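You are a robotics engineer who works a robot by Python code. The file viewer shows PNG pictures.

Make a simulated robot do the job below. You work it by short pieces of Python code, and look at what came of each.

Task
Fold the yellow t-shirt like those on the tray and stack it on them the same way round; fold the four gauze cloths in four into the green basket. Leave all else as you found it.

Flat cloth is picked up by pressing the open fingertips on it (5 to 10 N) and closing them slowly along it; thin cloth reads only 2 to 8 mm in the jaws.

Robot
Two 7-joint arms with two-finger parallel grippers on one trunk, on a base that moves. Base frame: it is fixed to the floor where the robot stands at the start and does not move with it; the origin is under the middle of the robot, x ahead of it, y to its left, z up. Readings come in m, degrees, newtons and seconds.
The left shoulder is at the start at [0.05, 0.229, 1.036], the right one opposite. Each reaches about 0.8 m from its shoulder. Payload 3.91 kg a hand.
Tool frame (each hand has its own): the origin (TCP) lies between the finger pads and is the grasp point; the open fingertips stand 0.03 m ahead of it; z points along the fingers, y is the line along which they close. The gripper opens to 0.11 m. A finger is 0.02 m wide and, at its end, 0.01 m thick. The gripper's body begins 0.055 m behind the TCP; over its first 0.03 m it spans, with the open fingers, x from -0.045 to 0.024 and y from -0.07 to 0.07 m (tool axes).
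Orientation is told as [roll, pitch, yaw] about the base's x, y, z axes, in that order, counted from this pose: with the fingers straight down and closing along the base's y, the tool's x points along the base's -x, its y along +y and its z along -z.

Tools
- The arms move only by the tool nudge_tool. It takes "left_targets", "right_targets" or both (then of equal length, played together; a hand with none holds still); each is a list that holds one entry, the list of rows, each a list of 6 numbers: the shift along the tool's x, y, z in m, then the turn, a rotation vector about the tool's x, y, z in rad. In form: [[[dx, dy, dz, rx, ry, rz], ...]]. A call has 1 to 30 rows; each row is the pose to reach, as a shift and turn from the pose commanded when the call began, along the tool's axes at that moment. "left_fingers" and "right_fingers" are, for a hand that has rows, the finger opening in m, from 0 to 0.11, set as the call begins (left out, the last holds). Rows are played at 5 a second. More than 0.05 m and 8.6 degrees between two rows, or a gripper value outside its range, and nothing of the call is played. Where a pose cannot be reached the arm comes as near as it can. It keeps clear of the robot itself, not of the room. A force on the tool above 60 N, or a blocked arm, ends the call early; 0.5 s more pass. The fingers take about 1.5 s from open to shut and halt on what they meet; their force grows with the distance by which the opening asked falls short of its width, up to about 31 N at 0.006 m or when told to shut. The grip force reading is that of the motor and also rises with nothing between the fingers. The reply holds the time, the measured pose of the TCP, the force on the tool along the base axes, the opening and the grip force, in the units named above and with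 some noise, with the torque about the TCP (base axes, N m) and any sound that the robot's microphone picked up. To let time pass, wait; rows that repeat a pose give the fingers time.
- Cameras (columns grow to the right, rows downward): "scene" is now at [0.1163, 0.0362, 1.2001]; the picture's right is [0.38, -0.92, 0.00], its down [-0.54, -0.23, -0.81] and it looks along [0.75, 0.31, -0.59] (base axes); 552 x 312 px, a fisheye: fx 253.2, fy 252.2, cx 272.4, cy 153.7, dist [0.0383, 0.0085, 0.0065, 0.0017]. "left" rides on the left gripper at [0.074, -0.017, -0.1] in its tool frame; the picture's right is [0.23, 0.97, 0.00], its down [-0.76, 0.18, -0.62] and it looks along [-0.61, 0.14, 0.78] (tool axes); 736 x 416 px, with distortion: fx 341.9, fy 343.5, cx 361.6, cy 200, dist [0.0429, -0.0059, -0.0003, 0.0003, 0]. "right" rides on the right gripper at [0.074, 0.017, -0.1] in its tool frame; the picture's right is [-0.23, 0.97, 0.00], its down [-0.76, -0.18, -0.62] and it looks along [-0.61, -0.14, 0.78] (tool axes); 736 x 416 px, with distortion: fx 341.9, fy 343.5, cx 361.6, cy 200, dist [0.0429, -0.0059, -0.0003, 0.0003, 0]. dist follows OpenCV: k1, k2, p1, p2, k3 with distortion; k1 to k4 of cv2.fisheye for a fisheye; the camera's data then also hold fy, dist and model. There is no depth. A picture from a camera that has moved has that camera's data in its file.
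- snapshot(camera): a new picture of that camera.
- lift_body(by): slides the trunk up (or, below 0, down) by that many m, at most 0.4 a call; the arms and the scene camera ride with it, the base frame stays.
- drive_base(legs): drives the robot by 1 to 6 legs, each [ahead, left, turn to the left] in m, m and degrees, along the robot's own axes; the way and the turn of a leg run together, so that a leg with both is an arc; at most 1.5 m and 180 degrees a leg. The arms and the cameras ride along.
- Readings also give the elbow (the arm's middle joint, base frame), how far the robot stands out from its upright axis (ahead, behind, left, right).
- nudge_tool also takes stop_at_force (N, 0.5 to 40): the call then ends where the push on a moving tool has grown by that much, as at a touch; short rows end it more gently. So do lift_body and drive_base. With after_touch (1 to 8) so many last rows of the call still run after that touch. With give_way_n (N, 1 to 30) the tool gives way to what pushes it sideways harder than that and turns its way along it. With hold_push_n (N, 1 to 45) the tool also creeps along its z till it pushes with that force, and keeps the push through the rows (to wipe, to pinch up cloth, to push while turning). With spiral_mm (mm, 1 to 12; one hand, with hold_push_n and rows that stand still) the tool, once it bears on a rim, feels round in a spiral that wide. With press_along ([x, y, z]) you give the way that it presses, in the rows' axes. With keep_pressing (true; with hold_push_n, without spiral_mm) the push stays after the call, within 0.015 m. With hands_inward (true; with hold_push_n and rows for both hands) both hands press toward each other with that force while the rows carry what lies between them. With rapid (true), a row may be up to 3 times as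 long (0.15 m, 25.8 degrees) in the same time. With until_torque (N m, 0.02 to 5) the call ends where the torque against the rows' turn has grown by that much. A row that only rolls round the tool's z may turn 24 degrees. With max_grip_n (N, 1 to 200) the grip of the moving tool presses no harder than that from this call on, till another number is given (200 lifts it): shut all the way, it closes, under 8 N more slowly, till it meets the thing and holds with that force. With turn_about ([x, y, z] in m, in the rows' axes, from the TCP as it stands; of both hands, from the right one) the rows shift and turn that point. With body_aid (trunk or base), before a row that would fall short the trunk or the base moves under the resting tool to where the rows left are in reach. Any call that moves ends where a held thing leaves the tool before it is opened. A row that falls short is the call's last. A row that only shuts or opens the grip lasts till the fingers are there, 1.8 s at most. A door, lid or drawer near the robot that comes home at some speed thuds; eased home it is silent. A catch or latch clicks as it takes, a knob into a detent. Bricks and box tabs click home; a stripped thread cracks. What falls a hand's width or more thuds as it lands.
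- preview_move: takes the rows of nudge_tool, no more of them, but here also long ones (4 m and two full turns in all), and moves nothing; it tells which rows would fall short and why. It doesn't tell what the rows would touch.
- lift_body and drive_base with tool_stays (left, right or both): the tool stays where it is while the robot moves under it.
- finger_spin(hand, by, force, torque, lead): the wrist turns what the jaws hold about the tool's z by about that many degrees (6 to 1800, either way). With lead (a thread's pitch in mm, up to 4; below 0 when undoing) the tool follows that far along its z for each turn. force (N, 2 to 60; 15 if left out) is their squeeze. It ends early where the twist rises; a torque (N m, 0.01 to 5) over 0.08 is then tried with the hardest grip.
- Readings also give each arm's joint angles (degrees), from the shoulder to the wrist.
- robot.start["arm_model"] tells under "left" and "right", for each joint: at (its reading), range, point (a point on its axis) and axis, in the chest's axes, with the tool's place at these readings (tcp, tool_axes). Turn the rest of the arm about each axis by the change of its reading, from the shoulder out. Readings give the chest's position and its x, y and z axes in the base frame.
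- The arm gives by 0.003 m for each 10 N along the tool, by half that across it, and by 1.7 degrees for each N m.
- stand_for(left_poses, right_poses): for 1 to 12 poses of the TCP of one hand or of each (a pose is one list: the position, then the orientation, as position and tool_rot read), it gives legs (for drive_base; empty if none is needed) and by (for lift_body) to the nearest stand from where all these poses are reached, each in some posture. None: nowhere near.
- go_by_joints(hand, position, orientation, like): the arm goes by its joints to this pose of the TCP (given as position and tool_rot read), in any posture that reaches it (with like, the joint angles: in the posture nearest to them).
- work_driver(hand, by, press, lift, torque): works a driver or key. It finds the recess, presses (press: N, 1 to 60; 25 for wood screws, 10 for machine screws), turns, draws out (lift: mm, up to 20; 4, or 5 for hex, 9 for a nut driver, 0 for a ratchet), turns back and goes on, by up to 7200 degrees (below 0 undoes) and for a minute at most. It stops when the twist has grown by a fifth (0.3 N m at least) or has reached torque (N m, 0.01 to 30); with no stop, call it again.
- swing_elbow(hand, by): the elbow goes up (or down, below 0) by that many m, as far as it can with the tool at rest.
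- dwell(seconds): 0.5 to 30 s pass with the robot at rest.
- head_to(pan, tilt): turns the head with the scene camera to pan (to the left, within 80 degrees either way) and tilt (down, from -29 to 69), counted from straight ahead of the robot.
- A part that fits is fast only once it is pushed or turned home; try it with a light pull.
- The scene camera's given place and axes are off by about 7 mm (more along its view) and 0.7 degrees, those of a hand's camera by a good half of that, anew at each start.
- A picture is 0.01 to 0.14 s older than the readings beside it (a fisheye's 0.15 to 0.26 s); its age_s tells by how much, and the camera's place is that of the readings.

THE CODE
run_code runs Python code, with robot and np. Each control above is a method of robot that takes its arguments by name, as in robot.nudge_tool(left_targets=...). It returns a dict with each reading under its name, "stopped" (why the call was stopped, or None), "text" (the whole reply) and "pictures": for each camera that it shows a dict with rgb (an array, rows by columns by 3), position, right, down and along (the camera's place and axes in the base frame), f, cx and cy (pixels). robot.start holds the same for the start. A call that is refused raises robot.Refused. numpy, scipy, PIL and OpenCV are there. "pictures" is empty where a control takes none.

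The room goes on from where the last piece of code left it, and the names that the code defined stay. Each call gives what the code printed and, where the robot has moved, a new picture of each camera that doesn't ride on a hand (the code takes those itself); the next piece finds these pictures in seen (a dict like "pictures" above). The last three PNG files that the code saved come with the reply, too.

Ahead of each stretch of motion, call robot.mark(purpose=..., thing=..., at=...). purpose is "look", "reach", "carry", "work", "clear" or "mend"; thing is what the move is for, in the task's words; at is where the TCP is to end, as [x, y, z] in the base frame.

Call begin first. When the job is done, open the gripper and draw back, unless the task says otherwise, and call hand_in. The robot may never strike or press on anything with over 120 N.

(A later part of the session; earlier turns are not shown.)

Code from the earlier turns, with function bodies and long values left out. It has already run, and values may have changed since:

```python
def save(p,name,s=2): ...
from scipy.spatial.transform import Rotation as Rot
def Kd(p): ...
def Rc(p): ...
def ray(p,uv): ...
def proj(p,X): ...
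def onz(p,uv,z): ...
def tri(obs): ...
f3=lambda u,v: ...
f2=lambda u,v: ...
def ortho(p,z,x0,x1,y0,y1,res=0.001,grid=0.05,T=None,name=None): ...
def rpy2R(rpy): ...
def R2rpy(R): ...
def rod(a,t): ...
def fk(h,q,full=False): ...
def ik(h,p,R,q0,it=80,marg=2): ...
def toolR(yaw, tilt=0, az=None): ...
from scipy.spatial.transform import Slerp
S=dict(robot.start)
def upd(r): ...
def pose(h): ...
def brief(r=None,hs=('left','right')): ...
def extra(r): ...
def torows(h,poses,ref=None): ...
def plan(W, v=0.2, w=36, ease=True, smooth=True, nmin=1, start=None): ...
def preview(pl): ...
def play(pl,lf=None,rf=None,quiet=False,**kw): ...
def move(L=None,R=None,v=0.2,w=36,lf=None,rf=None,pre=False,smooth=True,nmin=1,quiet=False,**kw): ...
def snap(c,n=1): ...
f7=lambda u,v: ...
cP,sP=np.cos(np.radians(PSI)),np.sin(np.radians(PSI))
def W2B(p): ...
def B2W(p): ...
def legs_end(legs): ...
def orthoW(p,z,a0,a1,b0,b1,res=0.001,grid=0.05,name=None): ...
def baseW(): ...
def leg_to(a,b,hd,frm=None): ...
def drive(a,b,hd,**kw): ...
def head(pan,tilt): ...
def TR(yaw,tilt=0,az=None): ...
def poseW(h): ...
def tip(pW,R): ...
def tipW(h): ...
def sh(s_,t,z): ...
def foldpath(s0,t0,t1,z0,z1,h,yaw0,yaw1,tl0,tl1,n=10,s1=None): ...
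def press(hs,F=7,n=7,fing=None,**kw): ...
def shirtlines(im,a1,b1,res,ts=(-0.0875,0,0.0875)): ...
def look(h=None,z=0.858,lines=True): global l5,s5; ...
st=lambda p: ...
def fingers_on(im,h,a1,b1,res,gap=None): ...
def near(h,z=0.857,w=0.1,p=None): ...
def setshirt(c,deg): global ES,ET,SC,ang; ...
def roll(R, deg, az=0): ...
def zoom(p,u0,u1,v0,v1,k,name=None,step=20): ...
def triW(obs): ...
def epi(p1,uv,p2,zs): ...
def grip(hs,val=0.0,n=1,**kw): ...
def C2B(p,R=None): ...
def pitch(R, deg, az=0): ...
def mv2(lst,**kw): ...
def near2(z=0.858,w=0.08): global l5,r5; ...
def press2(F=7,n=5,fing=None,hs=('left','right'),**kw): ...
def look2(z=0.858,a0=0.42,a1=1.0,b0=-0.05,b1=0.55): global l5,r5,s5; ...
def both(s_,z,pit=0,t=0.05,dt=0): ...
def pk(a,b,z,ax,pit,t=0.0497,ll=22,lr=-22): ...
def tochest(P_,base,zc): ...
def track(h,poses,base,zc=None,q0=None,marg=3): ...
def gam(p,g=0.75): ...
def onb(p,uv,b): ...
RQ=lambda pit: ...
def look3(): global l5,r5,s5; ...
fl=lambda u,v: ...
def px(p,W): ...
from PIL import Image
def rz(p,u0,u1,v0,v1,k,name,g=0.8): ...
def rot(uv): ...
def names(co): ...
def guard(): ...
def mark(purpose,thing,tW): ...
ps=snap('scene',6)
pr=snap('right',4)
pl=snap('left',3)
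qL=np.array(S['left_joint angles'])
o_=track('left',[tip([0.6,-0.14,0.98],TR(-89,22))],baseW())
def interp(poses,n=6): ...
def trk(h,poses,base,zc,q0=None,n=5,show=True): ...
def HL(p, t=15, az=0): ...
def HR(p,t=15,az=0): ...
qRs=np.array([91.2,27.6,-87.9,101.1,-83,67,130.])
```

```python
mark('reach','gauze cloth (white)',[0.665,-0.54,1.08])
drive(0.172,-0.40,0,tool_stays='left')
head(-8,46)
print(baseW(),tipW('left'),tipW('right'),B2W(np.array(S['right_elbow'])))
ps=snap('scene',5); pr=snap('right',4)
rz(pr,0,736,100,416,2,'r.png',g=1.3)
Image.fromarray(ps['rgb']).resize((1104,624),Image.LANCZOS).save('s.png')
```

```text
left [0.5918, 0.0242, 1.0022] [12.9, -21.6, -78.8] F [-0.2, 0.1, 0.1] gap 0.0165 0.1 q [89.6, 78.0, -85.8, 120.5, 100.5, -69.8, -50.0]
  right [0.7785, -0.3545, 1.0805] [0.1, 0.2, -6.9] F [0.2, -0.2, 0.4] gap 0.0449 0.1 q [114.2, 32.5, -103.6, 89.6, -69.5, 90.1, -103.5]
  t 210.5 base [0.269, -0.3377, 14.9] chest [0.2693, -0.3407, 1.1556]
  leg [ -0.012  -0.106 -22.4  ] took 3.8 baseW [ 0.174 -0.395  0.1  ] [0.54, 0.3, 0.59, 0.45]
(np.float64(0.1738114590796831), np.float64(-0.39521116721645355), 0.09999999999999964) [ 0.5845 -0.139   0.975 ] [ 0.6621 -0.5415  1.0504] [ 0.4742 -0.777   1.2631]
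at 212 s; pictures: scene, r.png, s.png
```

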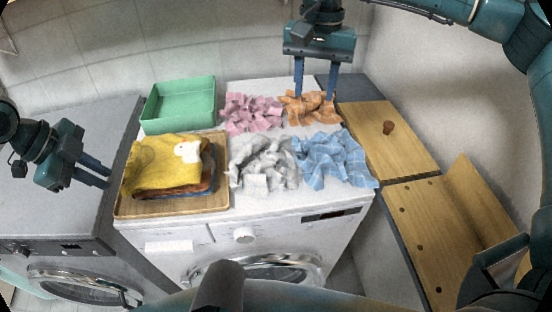

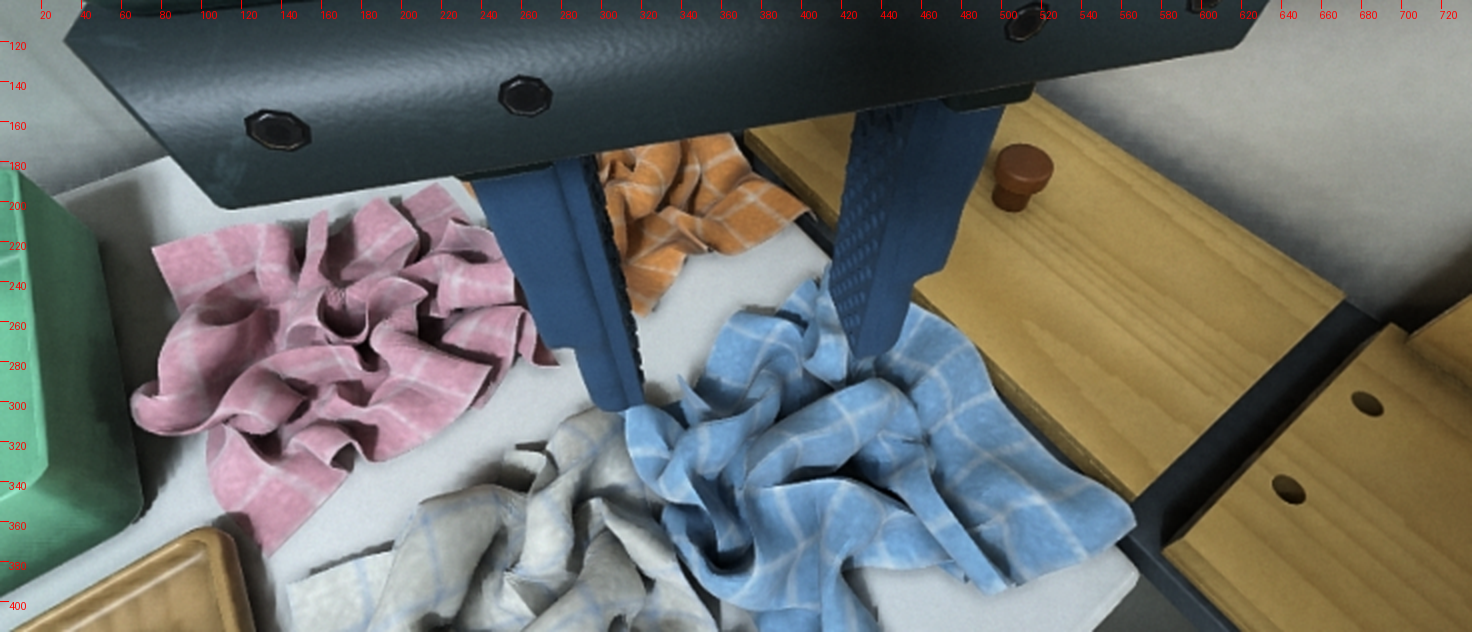

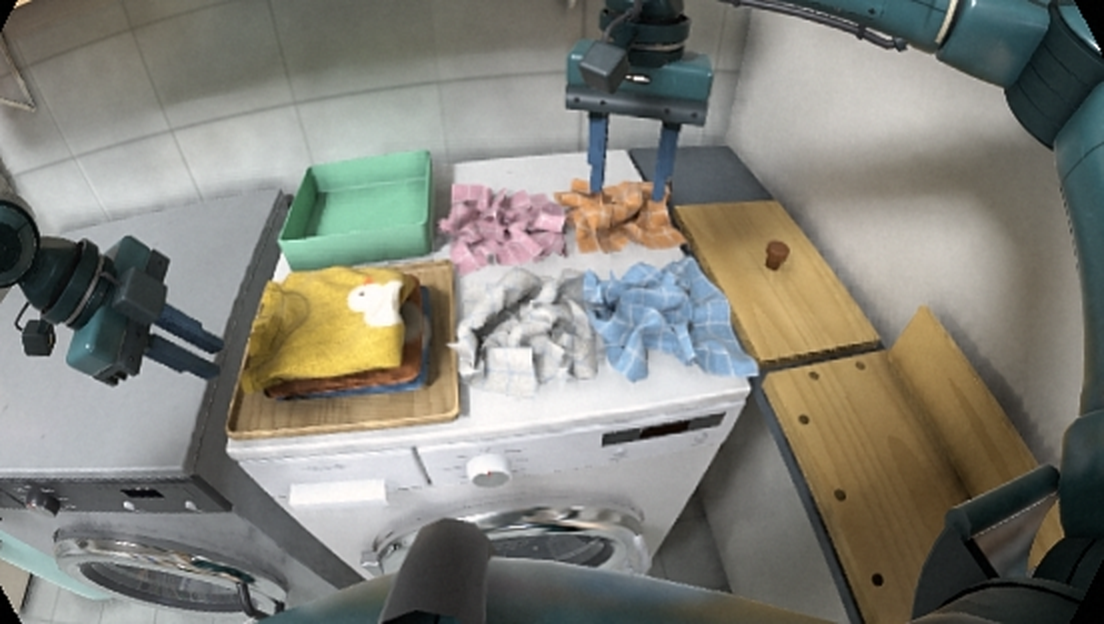

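```python
pr_first=pr; ps_first=ps
Lp=[tip([0.66,-0.27,0.995],TR(-90,12)),tip([0.745,-0.375,0.955],TR(-90,3))]
Rp=[tip([0.62,-0.51,1.0],TR(-20,3)),tip([0.585,-0.465,0.945],TR(-15,8))]
trk('left',[pose('left')]+Lp,baseW(),1.155); trk('right',[pose('right')]+Rp,baseW(),1.155)
move(L=Lp,R=Rp,v=0.15,lf=0.03,rf=0.03,pre=True)
```

```text
left 0 err 0.0001 [90, 78, -86, 121, 100, -70, -49] elb [0.31, 0.13, 1.16]
   left 1 err 0.0000 [95, 39, -88, 94, 101, -85, -34] elb [0.48, 0.01, 1.18]
   left 2 err 0.0002 [94, 7, -93, 56, 96, -88, -41] elb [0.53, -0.15, 1.17]
   right 0 err 0.0000 [114, 33, -104, 90, -70, 90, -104] elb [0.47, -0.78, 1.26]
   right 1 err 0.0000 [112, 33, -106, 104, -76, 82, -92] elb [0.48, -0.77, 1.25]
   right 2 err 0.0000 [109, 26, -109, 113, -86, 75, -80] elb [0.5, -0.74, 1.24]
preview 12 rows: every row is in reach
at 212 s; pictures: scene
```

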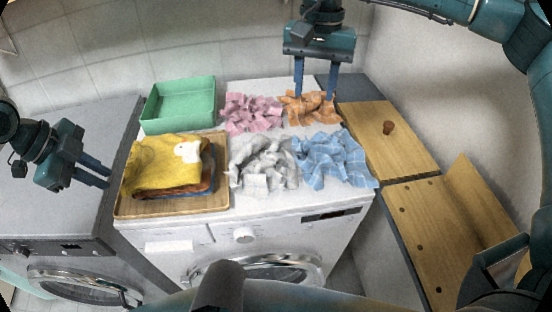

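```python
mark('reach','gauze cloth (white)',[0.745,-0.375,0.985])
move(L=Lp,R=Rp,v=0.15,lf=0.03,rf=0.03)
def S3(n=3):
    global pl,pr,ps
    pl=snap('left',n); pr=snap('right',n); ps=snap('scene',n+1)
S3()
rz(pl,120,620,120,416,3,'l.png',g=1.3); rz(pr,120,620,120,416,3,'r.png',g=1.3)
print(tipW('left'),tipW('right'),B2W(np.array(S['right_elbow'])))
```

```text
> left joints allow a turn about the tool's z of: [130.0, -210.0]
  > right joints allow a turn about the tool's z of: [250.0, -90.0]
  left [0.8153, -0.1714, 0.9841] [0.0, -3.2, -75.4] F [-0.4, -0.1, 0.3] gap 0.0304 0.1 q [92.9, 6.9, -91.7, 56.0, 95.3, -88.1, -41.4]
  right [0.6796, -0.3002, 0.9744] [0.0, -7.9, 0.0] F [0.1, 0.2, 0.2] gap 0.0299 0.0 q [109.0, 25.3, -109.3, 112.5, -85.9, 74.9, -80.3]
  t 214.7 base [0.269, -0.3377, 14.9] chest [0.2695, -0.3409, 1.1554]
[ 0.7445 -0.3757  0.9541] [ 0.5844 -0.4649  0.9447] [ 0.4991 -0.7411  1.243 ]
at 215 s; pictures: scene, l.png, r.png
```

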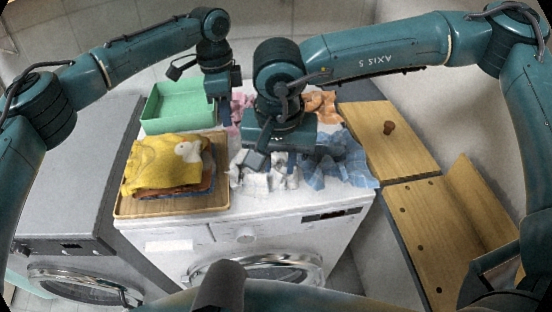

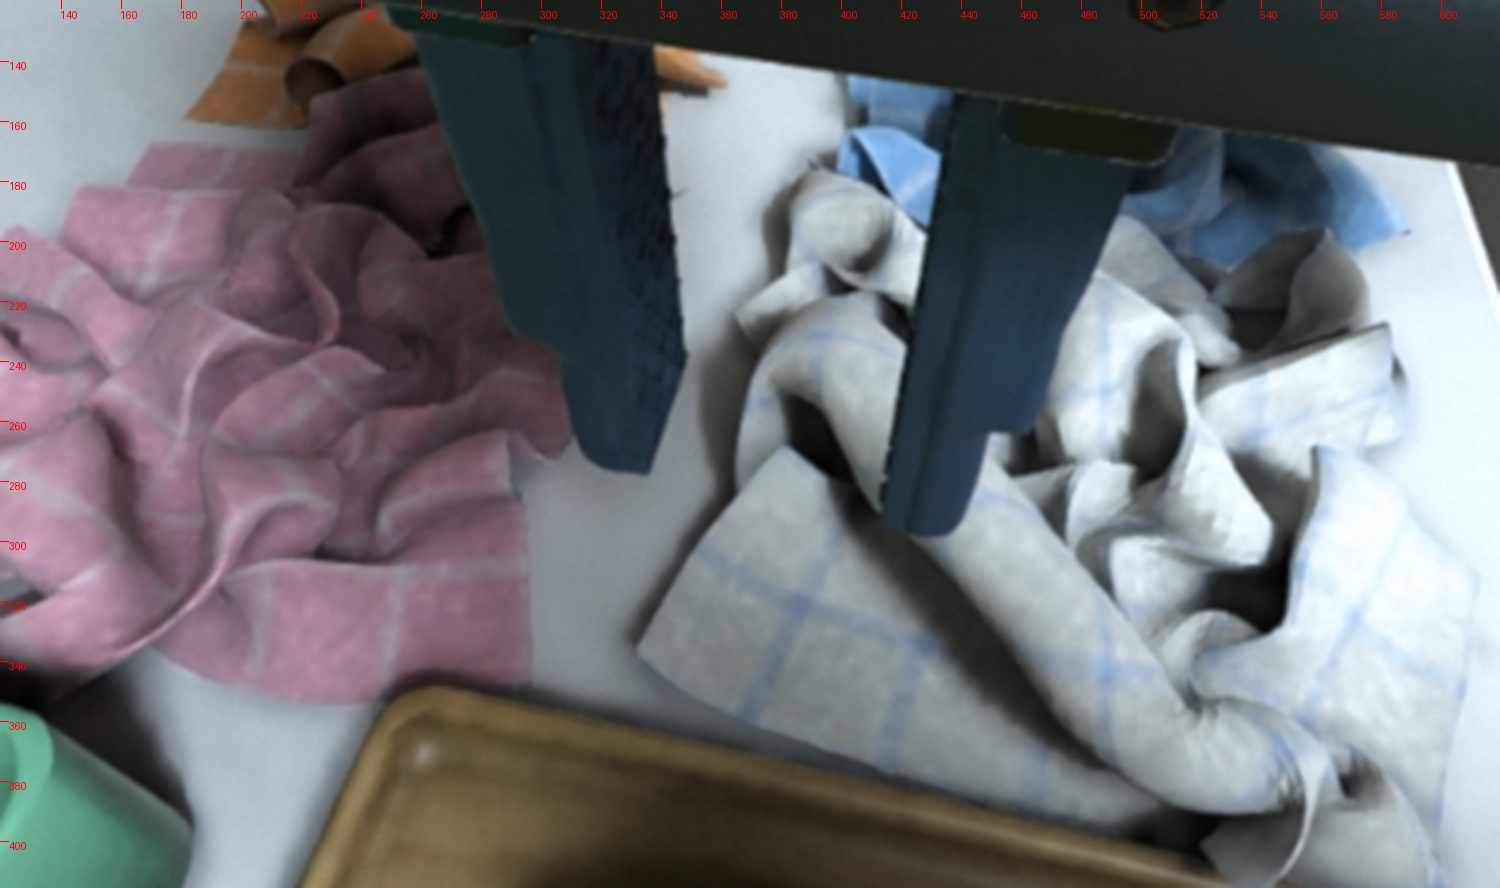

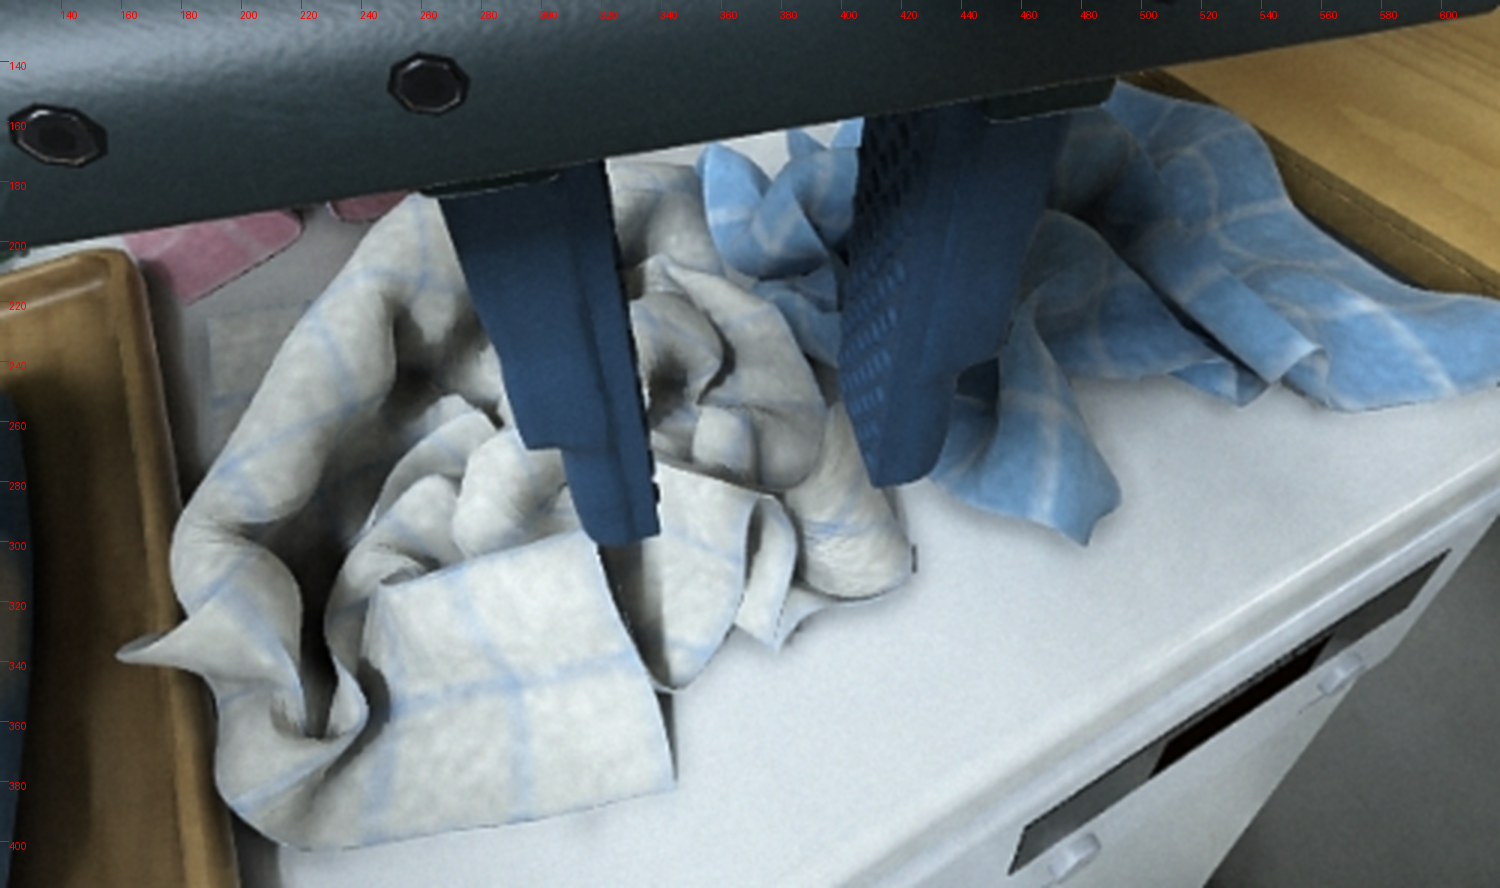

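```python
def T(name,l=None,r=None,s=None,extra_=[]):
    o=[]
    if l is not None:o.append((pl,rot(l)))
    if r is not None:o.append((pr,rot(r)))
    if s is not None:o.append((ps,s))
    x=triW(o+extra_); print(name,x[0],x[1]); return x[0]
def Z(p,uv,z,r=True): return B2W(onz(p,rot(uv) if r else uv,z))[0]
T('A',l=(332,337),r=(189,224))
T('B',l=(612,312),r=(345,383))
T('B top',l=(558,269),r=(314,296))
T('B cross',l=(572,325),r=(288,349))
T('spike',l=(520,402),r=(158,338))
T('pink nl',l=(297,348),r=(182,221))
for nm,uv in dict(A=(332,337),e1=(368,360),e2=(416,377),e3=(465,390),s1=(352,304),x=(387,320),x2=(427,336),s2=(380,269)).items(): print(nm,Z(pl,uv,0.853),Z(pl,uv,0.86))
for nm,uv in dict(B=(345,383),e1=(294,394),e2=(242,402),e3=(222,403),s1=(331,337)).items(): print(nm,Z(pr,uv,0.853),Z(pr,uv,0.86))
print('rim',Z(pl,(340,362),0.872),Z(pl,(420,379),0.872))
```

```text
A [ 0.7713 -0.3778  0.8528] [0.0018, 0.0018]
B [ 0.5831 -0.4437  0.8494] [0.0015, 0.0015]
B top [ 0.6297 -0.4469  0.8797] [0.0032, 0.0032]
B cross [ 0.6159 -0.4208  0.8578] [0.0024, 0.0024]
spike [ 0.6553 -0.3577  0.8711] [0.0055, 0.0055]
pink nl [ 0.7948 -0.3698  0.8403] [0.002, 0.002]
A [ 0.7722 -0.3795  0.853 ] [ 0.7708 -0.3769  0.86  ]
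e1 [ 0.7453 -0.3705  0.853 ] [ 0.7447 -0.3682  0.86  ]
e2 [ 0.7138 -0.3675  0.853 ] [ 0.7143 -0.3653  0.86  ]
e3 [ 0.6839 -0.3672  0.853 ] [ 0.6852 -0.365   0.86  ]
s1 [ 0.7655 -0.4055  0.853 ] [ 0.7643 -0.4021  0.86  ]
x [ 0.7386 -0.3995  0.853 ] [ 0.7383 -0.3963  0.86  ]
x2 [ 0.7102 -0.3947  0.853 ] [ 0.7107 -0.3916  0.86  ]
s2 [ 0.752  -0.4388  0.853 ] [ 0.7513 -0.4344  0.86  ]
B [ 0.5809 -0.4422  0.853 ] [ 0.5782 -0.4416  0.86  ]
e1 [ 0.5897 -0.4138  0.853 ] [ 0.5867 -0.4142  0.86  ]
e2 [ 0.6001 -0.3864  0.853 ] [ 0.5968 -0.3877  0.86  ]
e3 [ 0.6052 -0.3764  0.853 ] [ 0.6017 -0.378   0.86  ]
s1 [ 0.6111 -0.4458  0.853 ] [ 0.6075 -0.4451  0.86  ]
rim [ 0.7595 -0.3594  0.872 ] [ 0.7126 -0.3609  0.872 ]
at 215 s; pictures: none, as the robot has not moved
```

```python
from scipy.spatial import cKDTree
def _box(x0,x1,y0,y1,z0,z1,d=0.008):
    xs=np.linspace(x0,x1,max(2,int((x1-x0)/d)+1));ys=np.linspace(y0,y1,max(2,int((y1-y0)/d)+1));zs=np.linspace(z0,z1,max(2,int((z1-z0)/d)+1))
    X=np.stack(np.meshgrid(xs,ys,zs,indexing='ij'),-1).reshape(-1,3)
    m=(X[:,0]==x0)|(X[:,0]==x1)|(X[:,1]==y0)|(X[:,1]==y1)|(X[:,2]==z0)|(X[:,2]==z1)
    return X[m]
def _cyl(r,z0,z1):
    return np.array([[r*np.cos(t),r*np.sin(t),z] for t in np.linspace(0,6.28,36) for z in np.arange(z0,z1+1e-6,0.008)])
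GEO={}
for h_,sy in (('left',-0.017),('right',0.017)):
    GEO[h_]=np.vstack([_box(-0.045,0.024,-0.07,0.07,-0.085,-0.055),_box(-0.045,0.03,-0.07,0.07,-0.12,-0.085),_box(0.03,0.10,sy-0.023,sy+0.023,-0.135,-0.087),_cyl(0.048,-0.235,-0.12)])
def hpts(h,P):
    X=P[0]+GEO[h]@P[1].T
    return np.stack([X[:,0]*cP+X[:,1]*sP,-X[:,0]*sP+X[:,1]*cP,X[:,2]],1)
def hgap(PL,PR): return cKDTree(hpts('left',PL)).query(hpts('right',PR))[0].min()
def envz(X):
    a,b=X[:,0],X[:,1]; z=np.where(a>0.52,0.851,0.0)
    z=np.where((a>0.555)&(a<0.815)&(b<-0.09)&(b>-0.362),0.875,z)
    z=np.where((a>0.59)&(a<0.77)&(b<-0.125)&(b>-0.32),0.945,z)
    bas=(a>0.84)&(a<1.065)&(b<-0.11)&(b>-0.335); inn=(a>0.856)&(a<1.05)&(b<-0.125)&(b>-0.32)
    z=np.where(bas&~inn,0.911,z)
    z=np.where(b<-0.70,0.90,z); z=np.where((b<-0.80)&(a<0.62),1.02,z)
    return z
def eclear(h,P):
    X=hpts(h,P); return (X[:,2]-envz(X)).min()
def chk(Lp,Rp,base=None,zc=None,cur=True,qL=None,qR=None,n=5):
    base=base or baseW(); zc=zc or S['chest position'][2]
    L_=([pose('left')] if cur else [])+Lp; R_=([pose('right')] if cur else [])+Rp
    eL,QL,EL=trk('left',L_,base,zc,qL,n,False); eR,QR,ER=trk('right',R_,base,zc,qR,n,False)
    IL,IR=interp(L_,n),interp(R_,n)
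    for i in range(0,len(IL),n):
        j=range(max(0,i-n+1),i+1)
        print(i//n,'L %.3f'%eL[j].max(),np.round(QL[i]).astype(int).tolist(),'R %.3f'%eR[j].max(),np.round(QR[i]).astype(int).tolist(),'elbR b %.2f z %.2f'%(ER[j,1].min(),ER[j,2].min()),'elbL z %.2f'%EL[j,2].min(),
              'gap %.3f'%min(hgap(IL[k],IR[k]) for k in j),'env %.3f %.3f'%(min(eclear('left',IL[k]) for k in j),min(eclear('right',IR[k]) for k in j)))
    return QL[-1],QR[-1]
print(hpts('left',pose('left')).mean(0))
gL=np.array([0.754,-0.390]); gR=np.array([0.599,-0.433])
RgL=TR(-64,-3); RgR=TR(-48,18)
def CL(p,t=40,az=0): return pitch(TR(az+90,-t),p,az)
def CR(p,t=30,az=0): return pitch(TR(az-90,-t),p,az)
Lp=[tip([*gL,0.90],RgL),tip([*gL,0.853],RgL),tip([0.765,-0.385,0.93],TR(-50,-8)),tip([0.76,-0.35,1.03],pitch(TR(15,-15),10,-60)),tip([0.75,-0.31,1.14],CL(25,30,-20)),tip([0.76,-0.26,1.24],CL(45,38,0))]
Rp=[tip([*gR,0.90],RgR),tip([*gR,0.853],RgR),tip([0.595,-0.45,0.93],TR(-55,12)),tip([0.62,-0.49,1.03],pitch(TR(-80,-5),12,-20)),tip([0.68,-0.51,1.14],CR(28,20,-15)),tip([0.76,-0.49,1.24],CR(45,30,0))]
chk(Lp,Rp)
```

```text
[ 0.7422 -0.3627  1.1034]
0 L 0.000 [93, 7, -92, 56, 95, -88, -41] R 0.000 [109, 26, -109, 113, -86, 75, -80] elbR b -0.74 z 1.24 elbL z 1.17 gap 0.041 env 0.120 0.175
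1 L 0.000 [89, -4, -96, 41, 93, -88, -20] R 0.000 [106, 9, -115, 103, -91, 79, -40] elbR b -0.73 z 1.23 elbL z 1.15 gap 0.021 env 0.076 0.098
2 L 0.000 [84, -5, -98, 38, 91, -83, -21] R 0.000 [101, 8, -119, 101, -96, 75, -38] elbR b -0.65 z 1.20 elbL z 1.12 gap 0.021 env 0.029 0.051
3 L 0.000 [90, -18, -97, 11, 94, -96, -21] R 0.000 [108, 16, -111, 105, -85, 80, -40] elbR b -0.69 z 1.21 elbL z 1.13 gap 0.024 env 0.046 0.068
4 L 0.013 [98, -11, -87, 5, 105, -105, 33] R 0.000 [117, 32, -105, 108, -78, 79, -27] elbR b -0.77 z 1.25 elbL z 1.16 gap 0.049 env 0.124 0.174
5 L 0.083 [107, 1, -82, 5, 119, -100, 74] R 0.000 [124, 43, -100, 109, -86, 70, -12] elbR b -0.82 z 1.28 elbL z 1.21 gap 0.072 env 0.163 0.263
6 L 0.124 [117, 8, -90, 5, 130, -90, 76] R 0.000 [119, 41, -91, 91, -80, 57, -48] elbR b -0.82 z 1.27 elbL z 1.26 gap 0.143 env 0.224 0.325
at 215 s; pictures: none, as the robot has not moved
```

```python
RgL=TR(-64,3); RgR=TR(-48,22)
def LZ(yaw,lean,laz): return pitch(TR(yaw,0),lean,laz)
Lp=[tip([*gL,0.90],RgL),tip([*gL,0.853],RgL),tip([0.75,-0.385,0.93],LZ(-52,10,-55)),tip([0.75,-0.35,1.03],LZ(-5,22,-55)),tip([0.76,-0.31,1.14],LZ(45,38,-55)),tip([0.78,-0.255,1.24],CL(45,38,0))]
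Rp=[tip([*gR,0.90],RgR),tip([*gR,0.853],RgR),tip([0.595,-0.45,0.93],TR(-52,18)),tip([0.625,-0.48,1.03],pitch(TR(-70,0),18,-20)),tip([0.70,-0.495,1.14],CR(32,15,-10)),tip([0.78,-0.485,1.24],CR(45,28,0))]
chk(Lp,Rp)
```

```text
0 L 0.000 [93, 7, -92, 56, 95, -88, -41] R 0.000 [109, 26, -109, 113, -86, 75, -80] elbR b -0.74 z 1.24 elbL z 1.17 gap 0.041 env 0.120 0.175
1 L 0.000 [88, 3, -95, 51, 92, -82, -16] R 0.000 [106, 7, -116, 103, -93, 81, -37] elbR b -0.72 z 1.23 elbL z 1.14 gap 0.021 env 0.067 0.095
2 L 0.000 [84, 2, -96, 48, 91, -78, -17] R 0.000 [101, 5, -120, 101, -98, 77, -35] elbR b -0.64 z 1.21 elbL z 1.12 gap 0.021 env 0.020 0.048
3 L 0.000 [90, 11, -93, 64, 92, -78, 1] R 0.000 [109, 13, -113, 106, -88, 82, -38] elbR b -0.67 z 1.21 elbL z 1.13 gap 0.019 env 0.032 0.064
4 L 0.000 [97, 25, -86, 78, 95, -76, 49] R 0.000 [119, 26, -107, 109, -85, 82, -29] elbR b -0.74 z 1.26 elbL z 1.16 gap 0.029 env 0.079 0.159
5 L 0.000 [102, 36, -79, 82, 102, -71, 93] R 0.000 [123, 38, -100, 105, -90, 71, -14] elbR b -0.80 z 1.29 elbL z 1.20 gap 0.028 env 0.153 0.255
6 L 0.000 [105, 45, -73, 83, 104, -62, 115] R 0.000 [118, 38, -90, 86, -81, 58, -49] elbR b -0.80 z 1.28 elbL z 1.21 gap 0.101 env 0.226 0.325
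at 215 s; pictures: none, as the robot has not moved
```

```python
Lp=[tip([*gL,0.91],RgL),tip([*gL,0.866],RgL)]
Rp=[tip([0.595,-0.442,0.91],TR(-40,18)),tip([*gR,0.868],RgR)]
r_=move(L=Lp,R=Rp,v=0.1,pre=True)
if 'every row' in r_['text']:
    mark('reach','gauze cloth (white)',[*gL,0.882])
    move(L=Lp,R=Rp,v=0.1)
    S3()
    rz(pl,220,540,160,400,4,'l.png',g=1.0); rz(pr,200,520,160,400,4,'r.png',g=1.3)
    print(tipW('left'),tipW('right'))
```

```text
preview 7 rows: every row is in reach
  > left joints allow a turn about the tool's z of: [150.0, -190.0]
  > right joints allow a turn about the tool's z of: [210.0, -130.0]
  left [0.828, -0.1834, 0.8968] [-0.1, -2.7, -49.0] F [-0.2, 0.0, 0.2] gap 0.0304 0.1 q [85.6, 1.9, -96.5, 48.7, 92.1, -79.6, -17.2]
  right [0.681, -0.2595, 0.8967] [0.0, -22.1, -33.2] F [0.7, 0.3, 0.8] gap 0.0299 0.0 q [102.4, 5.5, -117.6, 101.4, -96.5, 79.5, -36.1]
  t 217.2 base [0.269, -0.3377, 14.9] chest [0.2694, -0.3409, 1.1531]
[ 0.7543 -0.3901  0.8668] [ 0.5997 -0.4332  0.8689]
at 217 s; pictures: scene, l.png, r.png
```

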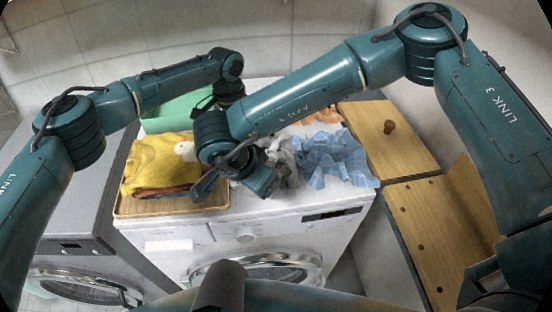

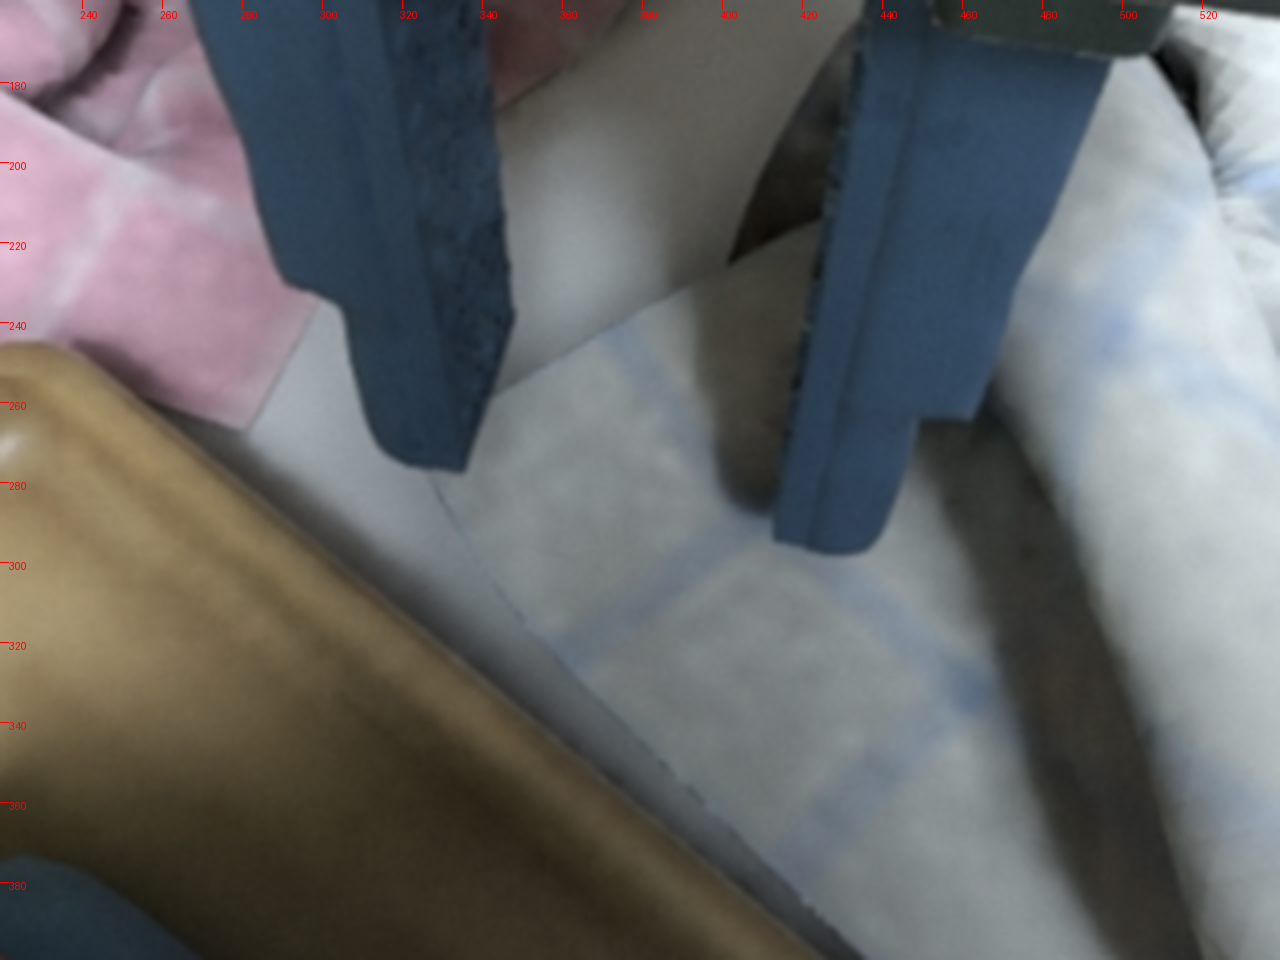

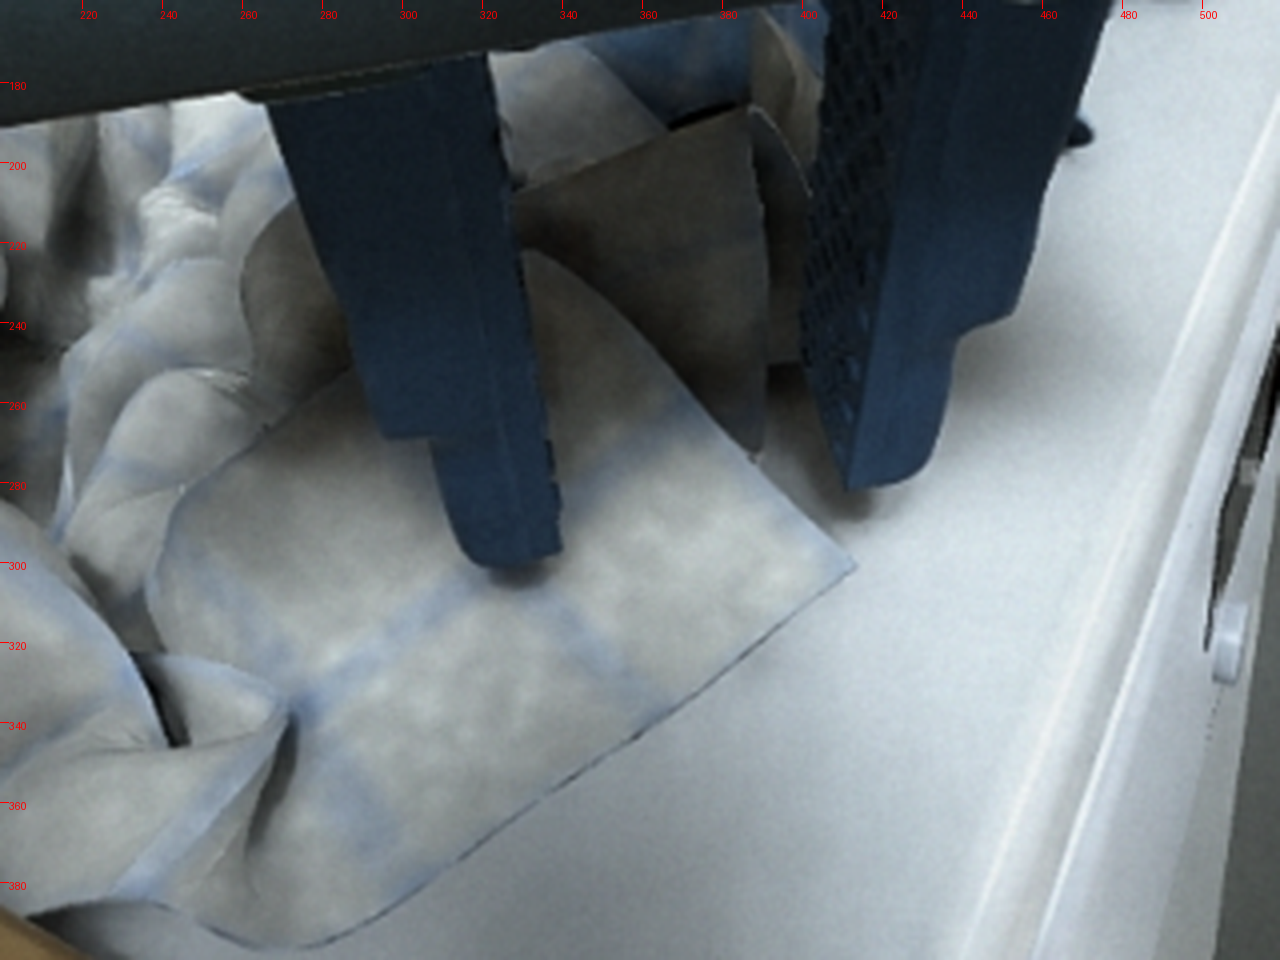

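```python
import cv2
def foot(h,p,z=0.853,w=0.05,tW=None,R=None,gap=None,name=None,g=1.0):
    P=pose(h); R=P[1] if R is None else R; tW=tipW(h) if tW is None else np.array(tW); gap=S[h+'_finger_gap'] if gap is None else gap
    res=0.0002; n=int(2*w/res)
    A=tW[0]+w-res*np.arange(n); B=tW[1]+w-res*np.arange(n)
    AA,BB=np.meshgrid(A,B,indexing='ij')
    X=np.stack([AA*cP-BB*sP,AA*sP+BB*cP,np.full_like(AA,z)],-1).reshape(-1,3)
    uv=proj(p,X).reshape(n,n,2).astype(np.float32)
    im=cv2.remap(np.ascontiguousarray(p['rgb']),uv[...,0],uv[...,1],cv2.INTER_CUBIC)
    im=((im/255.)**g*255).astype(np.uint8)
    def q(W): return (int((tW[1]+w-W[1])/res),int((tW[0]+w-W[0])/res))
    x=B2W(R[:,0]);y=B2W(R[:,1])
    for s_ in(1,-1):
        c=[tW+x*i+y*s_*j for i,j in((-.01,gap/2),(.01,gap/2),(.01,gap/2+.01),(-.01,gap/2+.01))]
        cv2.polylines(im,[np.array([q(k) for k in c])],True,(255,0,0),1)
    for v in np.arange(np.ceil((tW[0]-w)*100),(tW[0]+w)*100)/100:
        yy=q([v,0])[1]; cv2.line(im,(0,yy),(10,yy),(255,255,0),1); cv2.putText(im,'%.2f'%v,(11,yy+3),0,0.33,(255,255,0))
    for v in np.arange(np.ceil((tW[1]-w)*100),(tW[1]+w)*100)/100:
        xx=q([0,v])[0]; cv2.line(im,(xx,0),(xx,10),(255,255,0),1); cv2.putText(im,'%.2f'%v,(xx-18,20),0,0.33,(255,255,0))
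    if name: Image.fromarray(im).save(name)
    return im
def feet(kl={},kr={},name='f.png'):
    Image.fromarray(np.hstack([foot('left',pl,**kl),foot('right',pr,**kr)])).resize((1400,700),Image.LANCZOS).save(name)
feet()
print(Z(pr,(388,275),0.853),Z(pr,(413,301),0.852))
```

```text
[ 0.6007 -0.4485  0.853 ] [ 0.5828 -0.4384  0.852 ]
at 217 s; pictures: f.png
```

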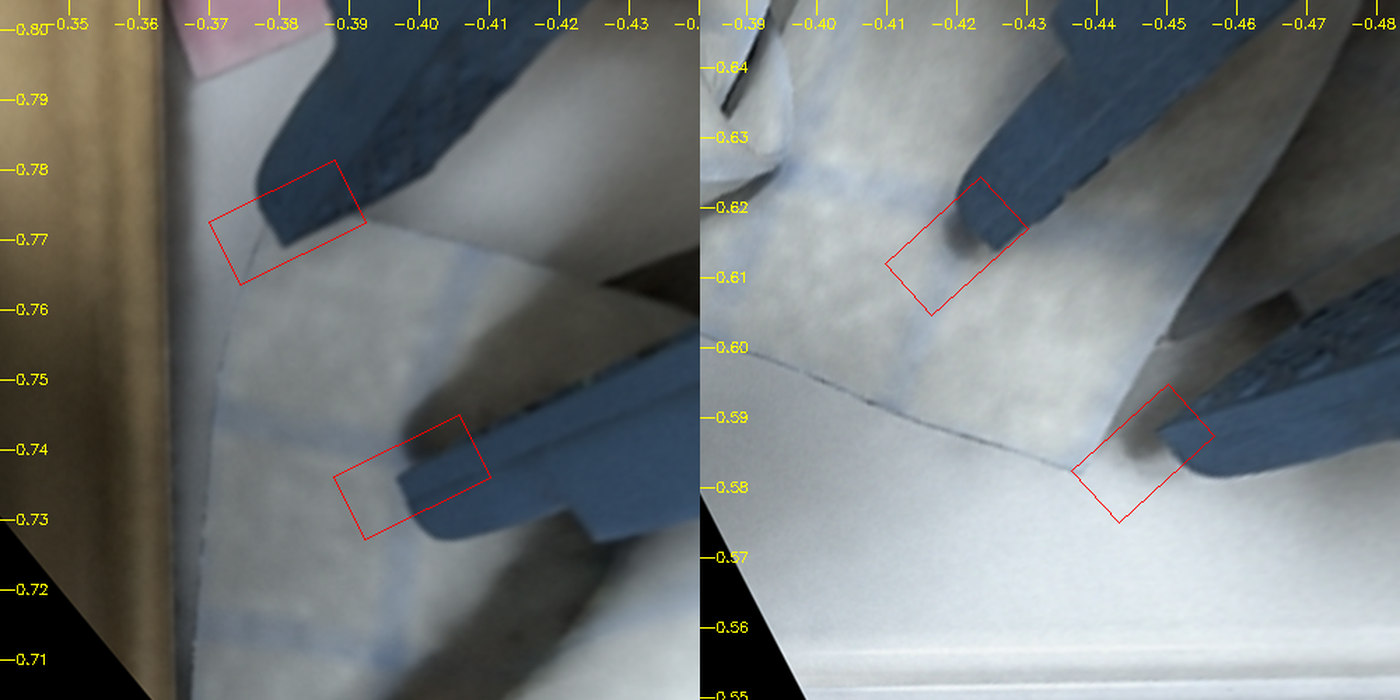

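```python
mark('reach','gauze cloth (white)',[*gL,0.88])
move(L=[tip([0.754,-0.389,0.854],RgL)],R=[tip([0.598,-0.429,0.858],RgR)],v=0.05,quiet=True)
press2(7,4)
press2(7,2,fing=0.0,max_grip_n=7.5)
S3()
rz(pl,220,540,160,400,4,'l.png',g=1.0); rz(pr,200,520,160,400,4,'r.png',g=1.0)
print(tipW('left'),tipW('right'))
```

```text
> left joints allow a turn about the tool's z of: [150.0, -190.0]
  > right joints allow a turn about the tool's z of: [210.0, -130.0]
  left tip [ 0.7537 -0.3886  0.8518] F [-0.5, 0.2, 7.2] gap 0.0304 0.0 t 218.9
  right tip [ 0.5989 -0.4303  0.8532] F [0.2, 0.2, 3.7] gap 0.0299 0.0 t 218.9
  left tip [ 0.7543 -0.3888  0.8518] F [-0.4, 0.1, 7.3] gap 0.002 13.9 t 221.3
  right tip [ 0.6    -0.4306  0.8534] F [0.7, 1.3, 7.2] gap 0.0 8.1 t 221.3
[ 0.7543 -0.3888  0.8518] [ 0.6    -0.4306  0.8534]
at 221 s; pictures: scene, l.png, r.png
```

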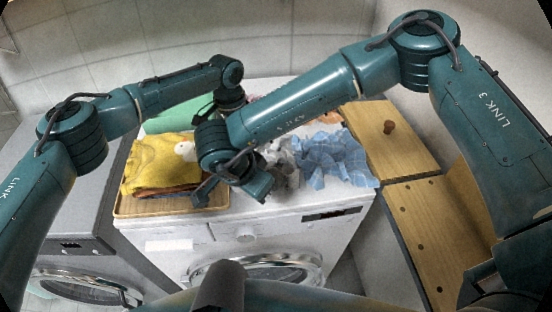

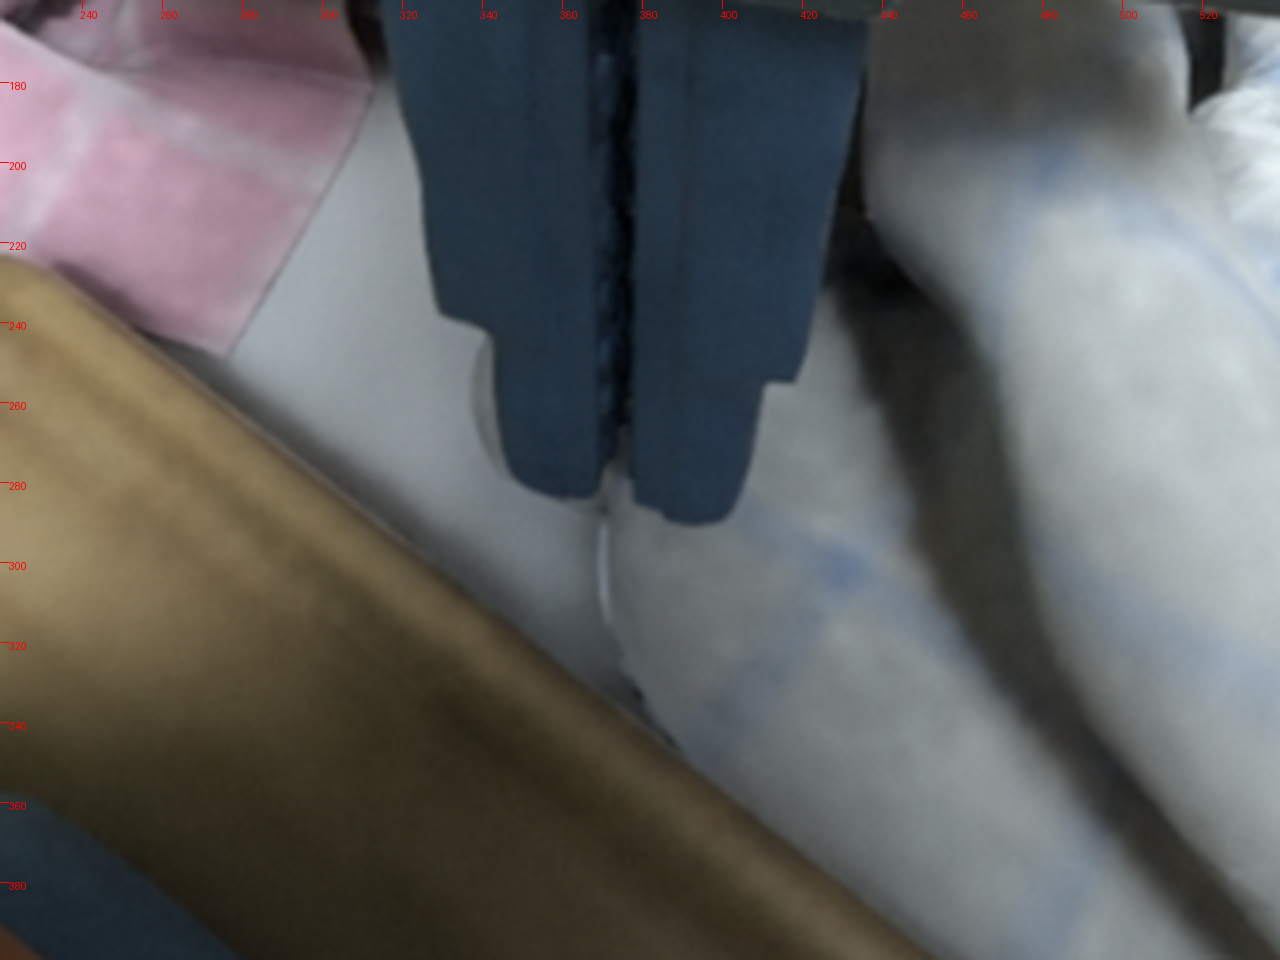

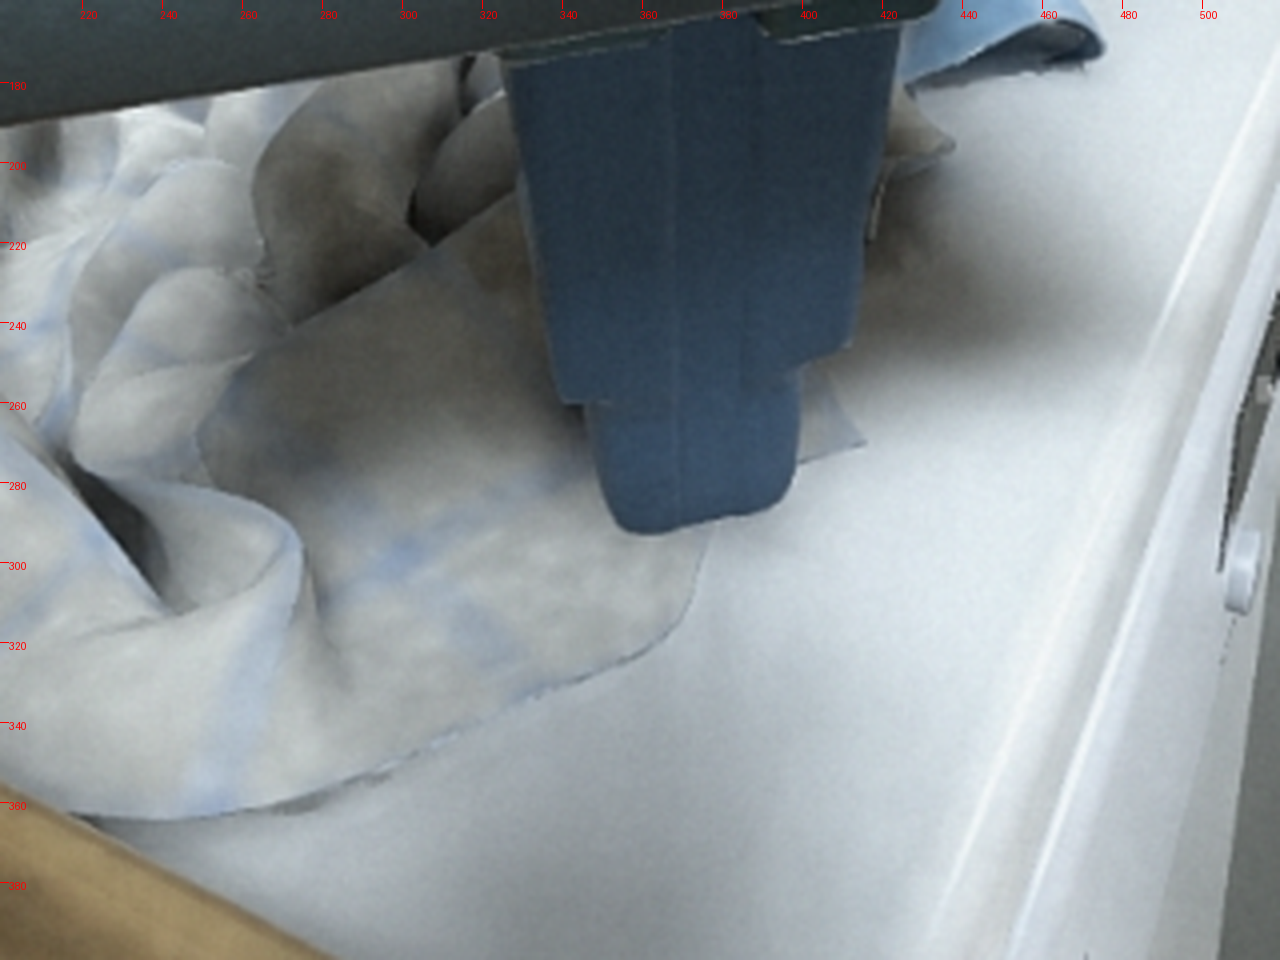

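```python
mark('mend','gauze cloth (white)',[0.597,-0.43,0.90])
RgR=TR(-50,6)
Lp=[tip([0.755,-0.389,0.862],RgL),tip([0.762,-0.388,0.895],TR(-62,3))]
Rp=[tip([0.599,-0.430,0.864],TR(-48,20)),tip([0.595,-0.43,0.876],RgR)]
chk(Lp,Rp)
r_=move(L=Lp,R=Rp,v=0.05,w=20,pre=True)
if 'every row' in r_['text']:
    move(L=Lp,R=Rp,v=0.05,w=20,lf=0.0,rf=0.03,max_grip_n=200)
    S3()
    rz(pl,220,540,160,400,4,'l.png',g=1.0); rz(pr,200,520,160,400,4,'r.png',g=1.0); feet()
    print(tipW('left'),tipW('right'))
```

```text
0 L 0.000 [84, 2, -97, 49, 91, -78, -17] R 0.000 [101, 5, -119, 101, -98, 78, -35] elbR b -0.63 z 1.20 elbL z 1.12 gap 0.020 env 0.018 0.048
1 L 0.000 [85, 2, -96, 49, 91, -79, -17] R 0.000 [102, 7, -117, 101, -96, 78, -37] elbR b -0.64 z 1.20 elbL z 1.12 gap 0.020 env 0.020 0.051
2 L 0.000 [88, 1, -95, 47, 93, -82, -16] R 0.000 [100, 16, -112, 101, -88, 74, -46] elbR b -0.69 z 1.20 elbL z 1.13 gap 0.019 env 0.035 0.065
preview 6 rows: every row is in reach
  > left joints allow a turn about the tool's z of: [150.0, -190.0]
  > right joints allow a turn about the tool's z of: [220.0, -120.0]
  left [0.8345, -0.1788, 0.9213] [-0.2, -3.0, -47.2] F [-0.5, 0.0, 0.0] gap 0.0017 13.5 q [87.2, 1.8, -94.0, 47.2, 91.8, -82.3, -16.8]
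  right [0.6826, -0.262, 0.9028] [-0.1, -6.0, -35.3] F [0.3, 0.6, 0.2] gap 0.0299 0.0 q [99.4, 15.1, -111.9, 100.5, -88.7, 73.7, -45.6]
  t 223.0 base [0.269, -0.3377, 14.9] chest [0.2693, -0.3405, 1.153]
[ 0.7618 -0.3875  0.8913] [ 0.595  -0.4301  0.873 ]
at 223 s; pictures: scene, l.png, r.png, f.png
```

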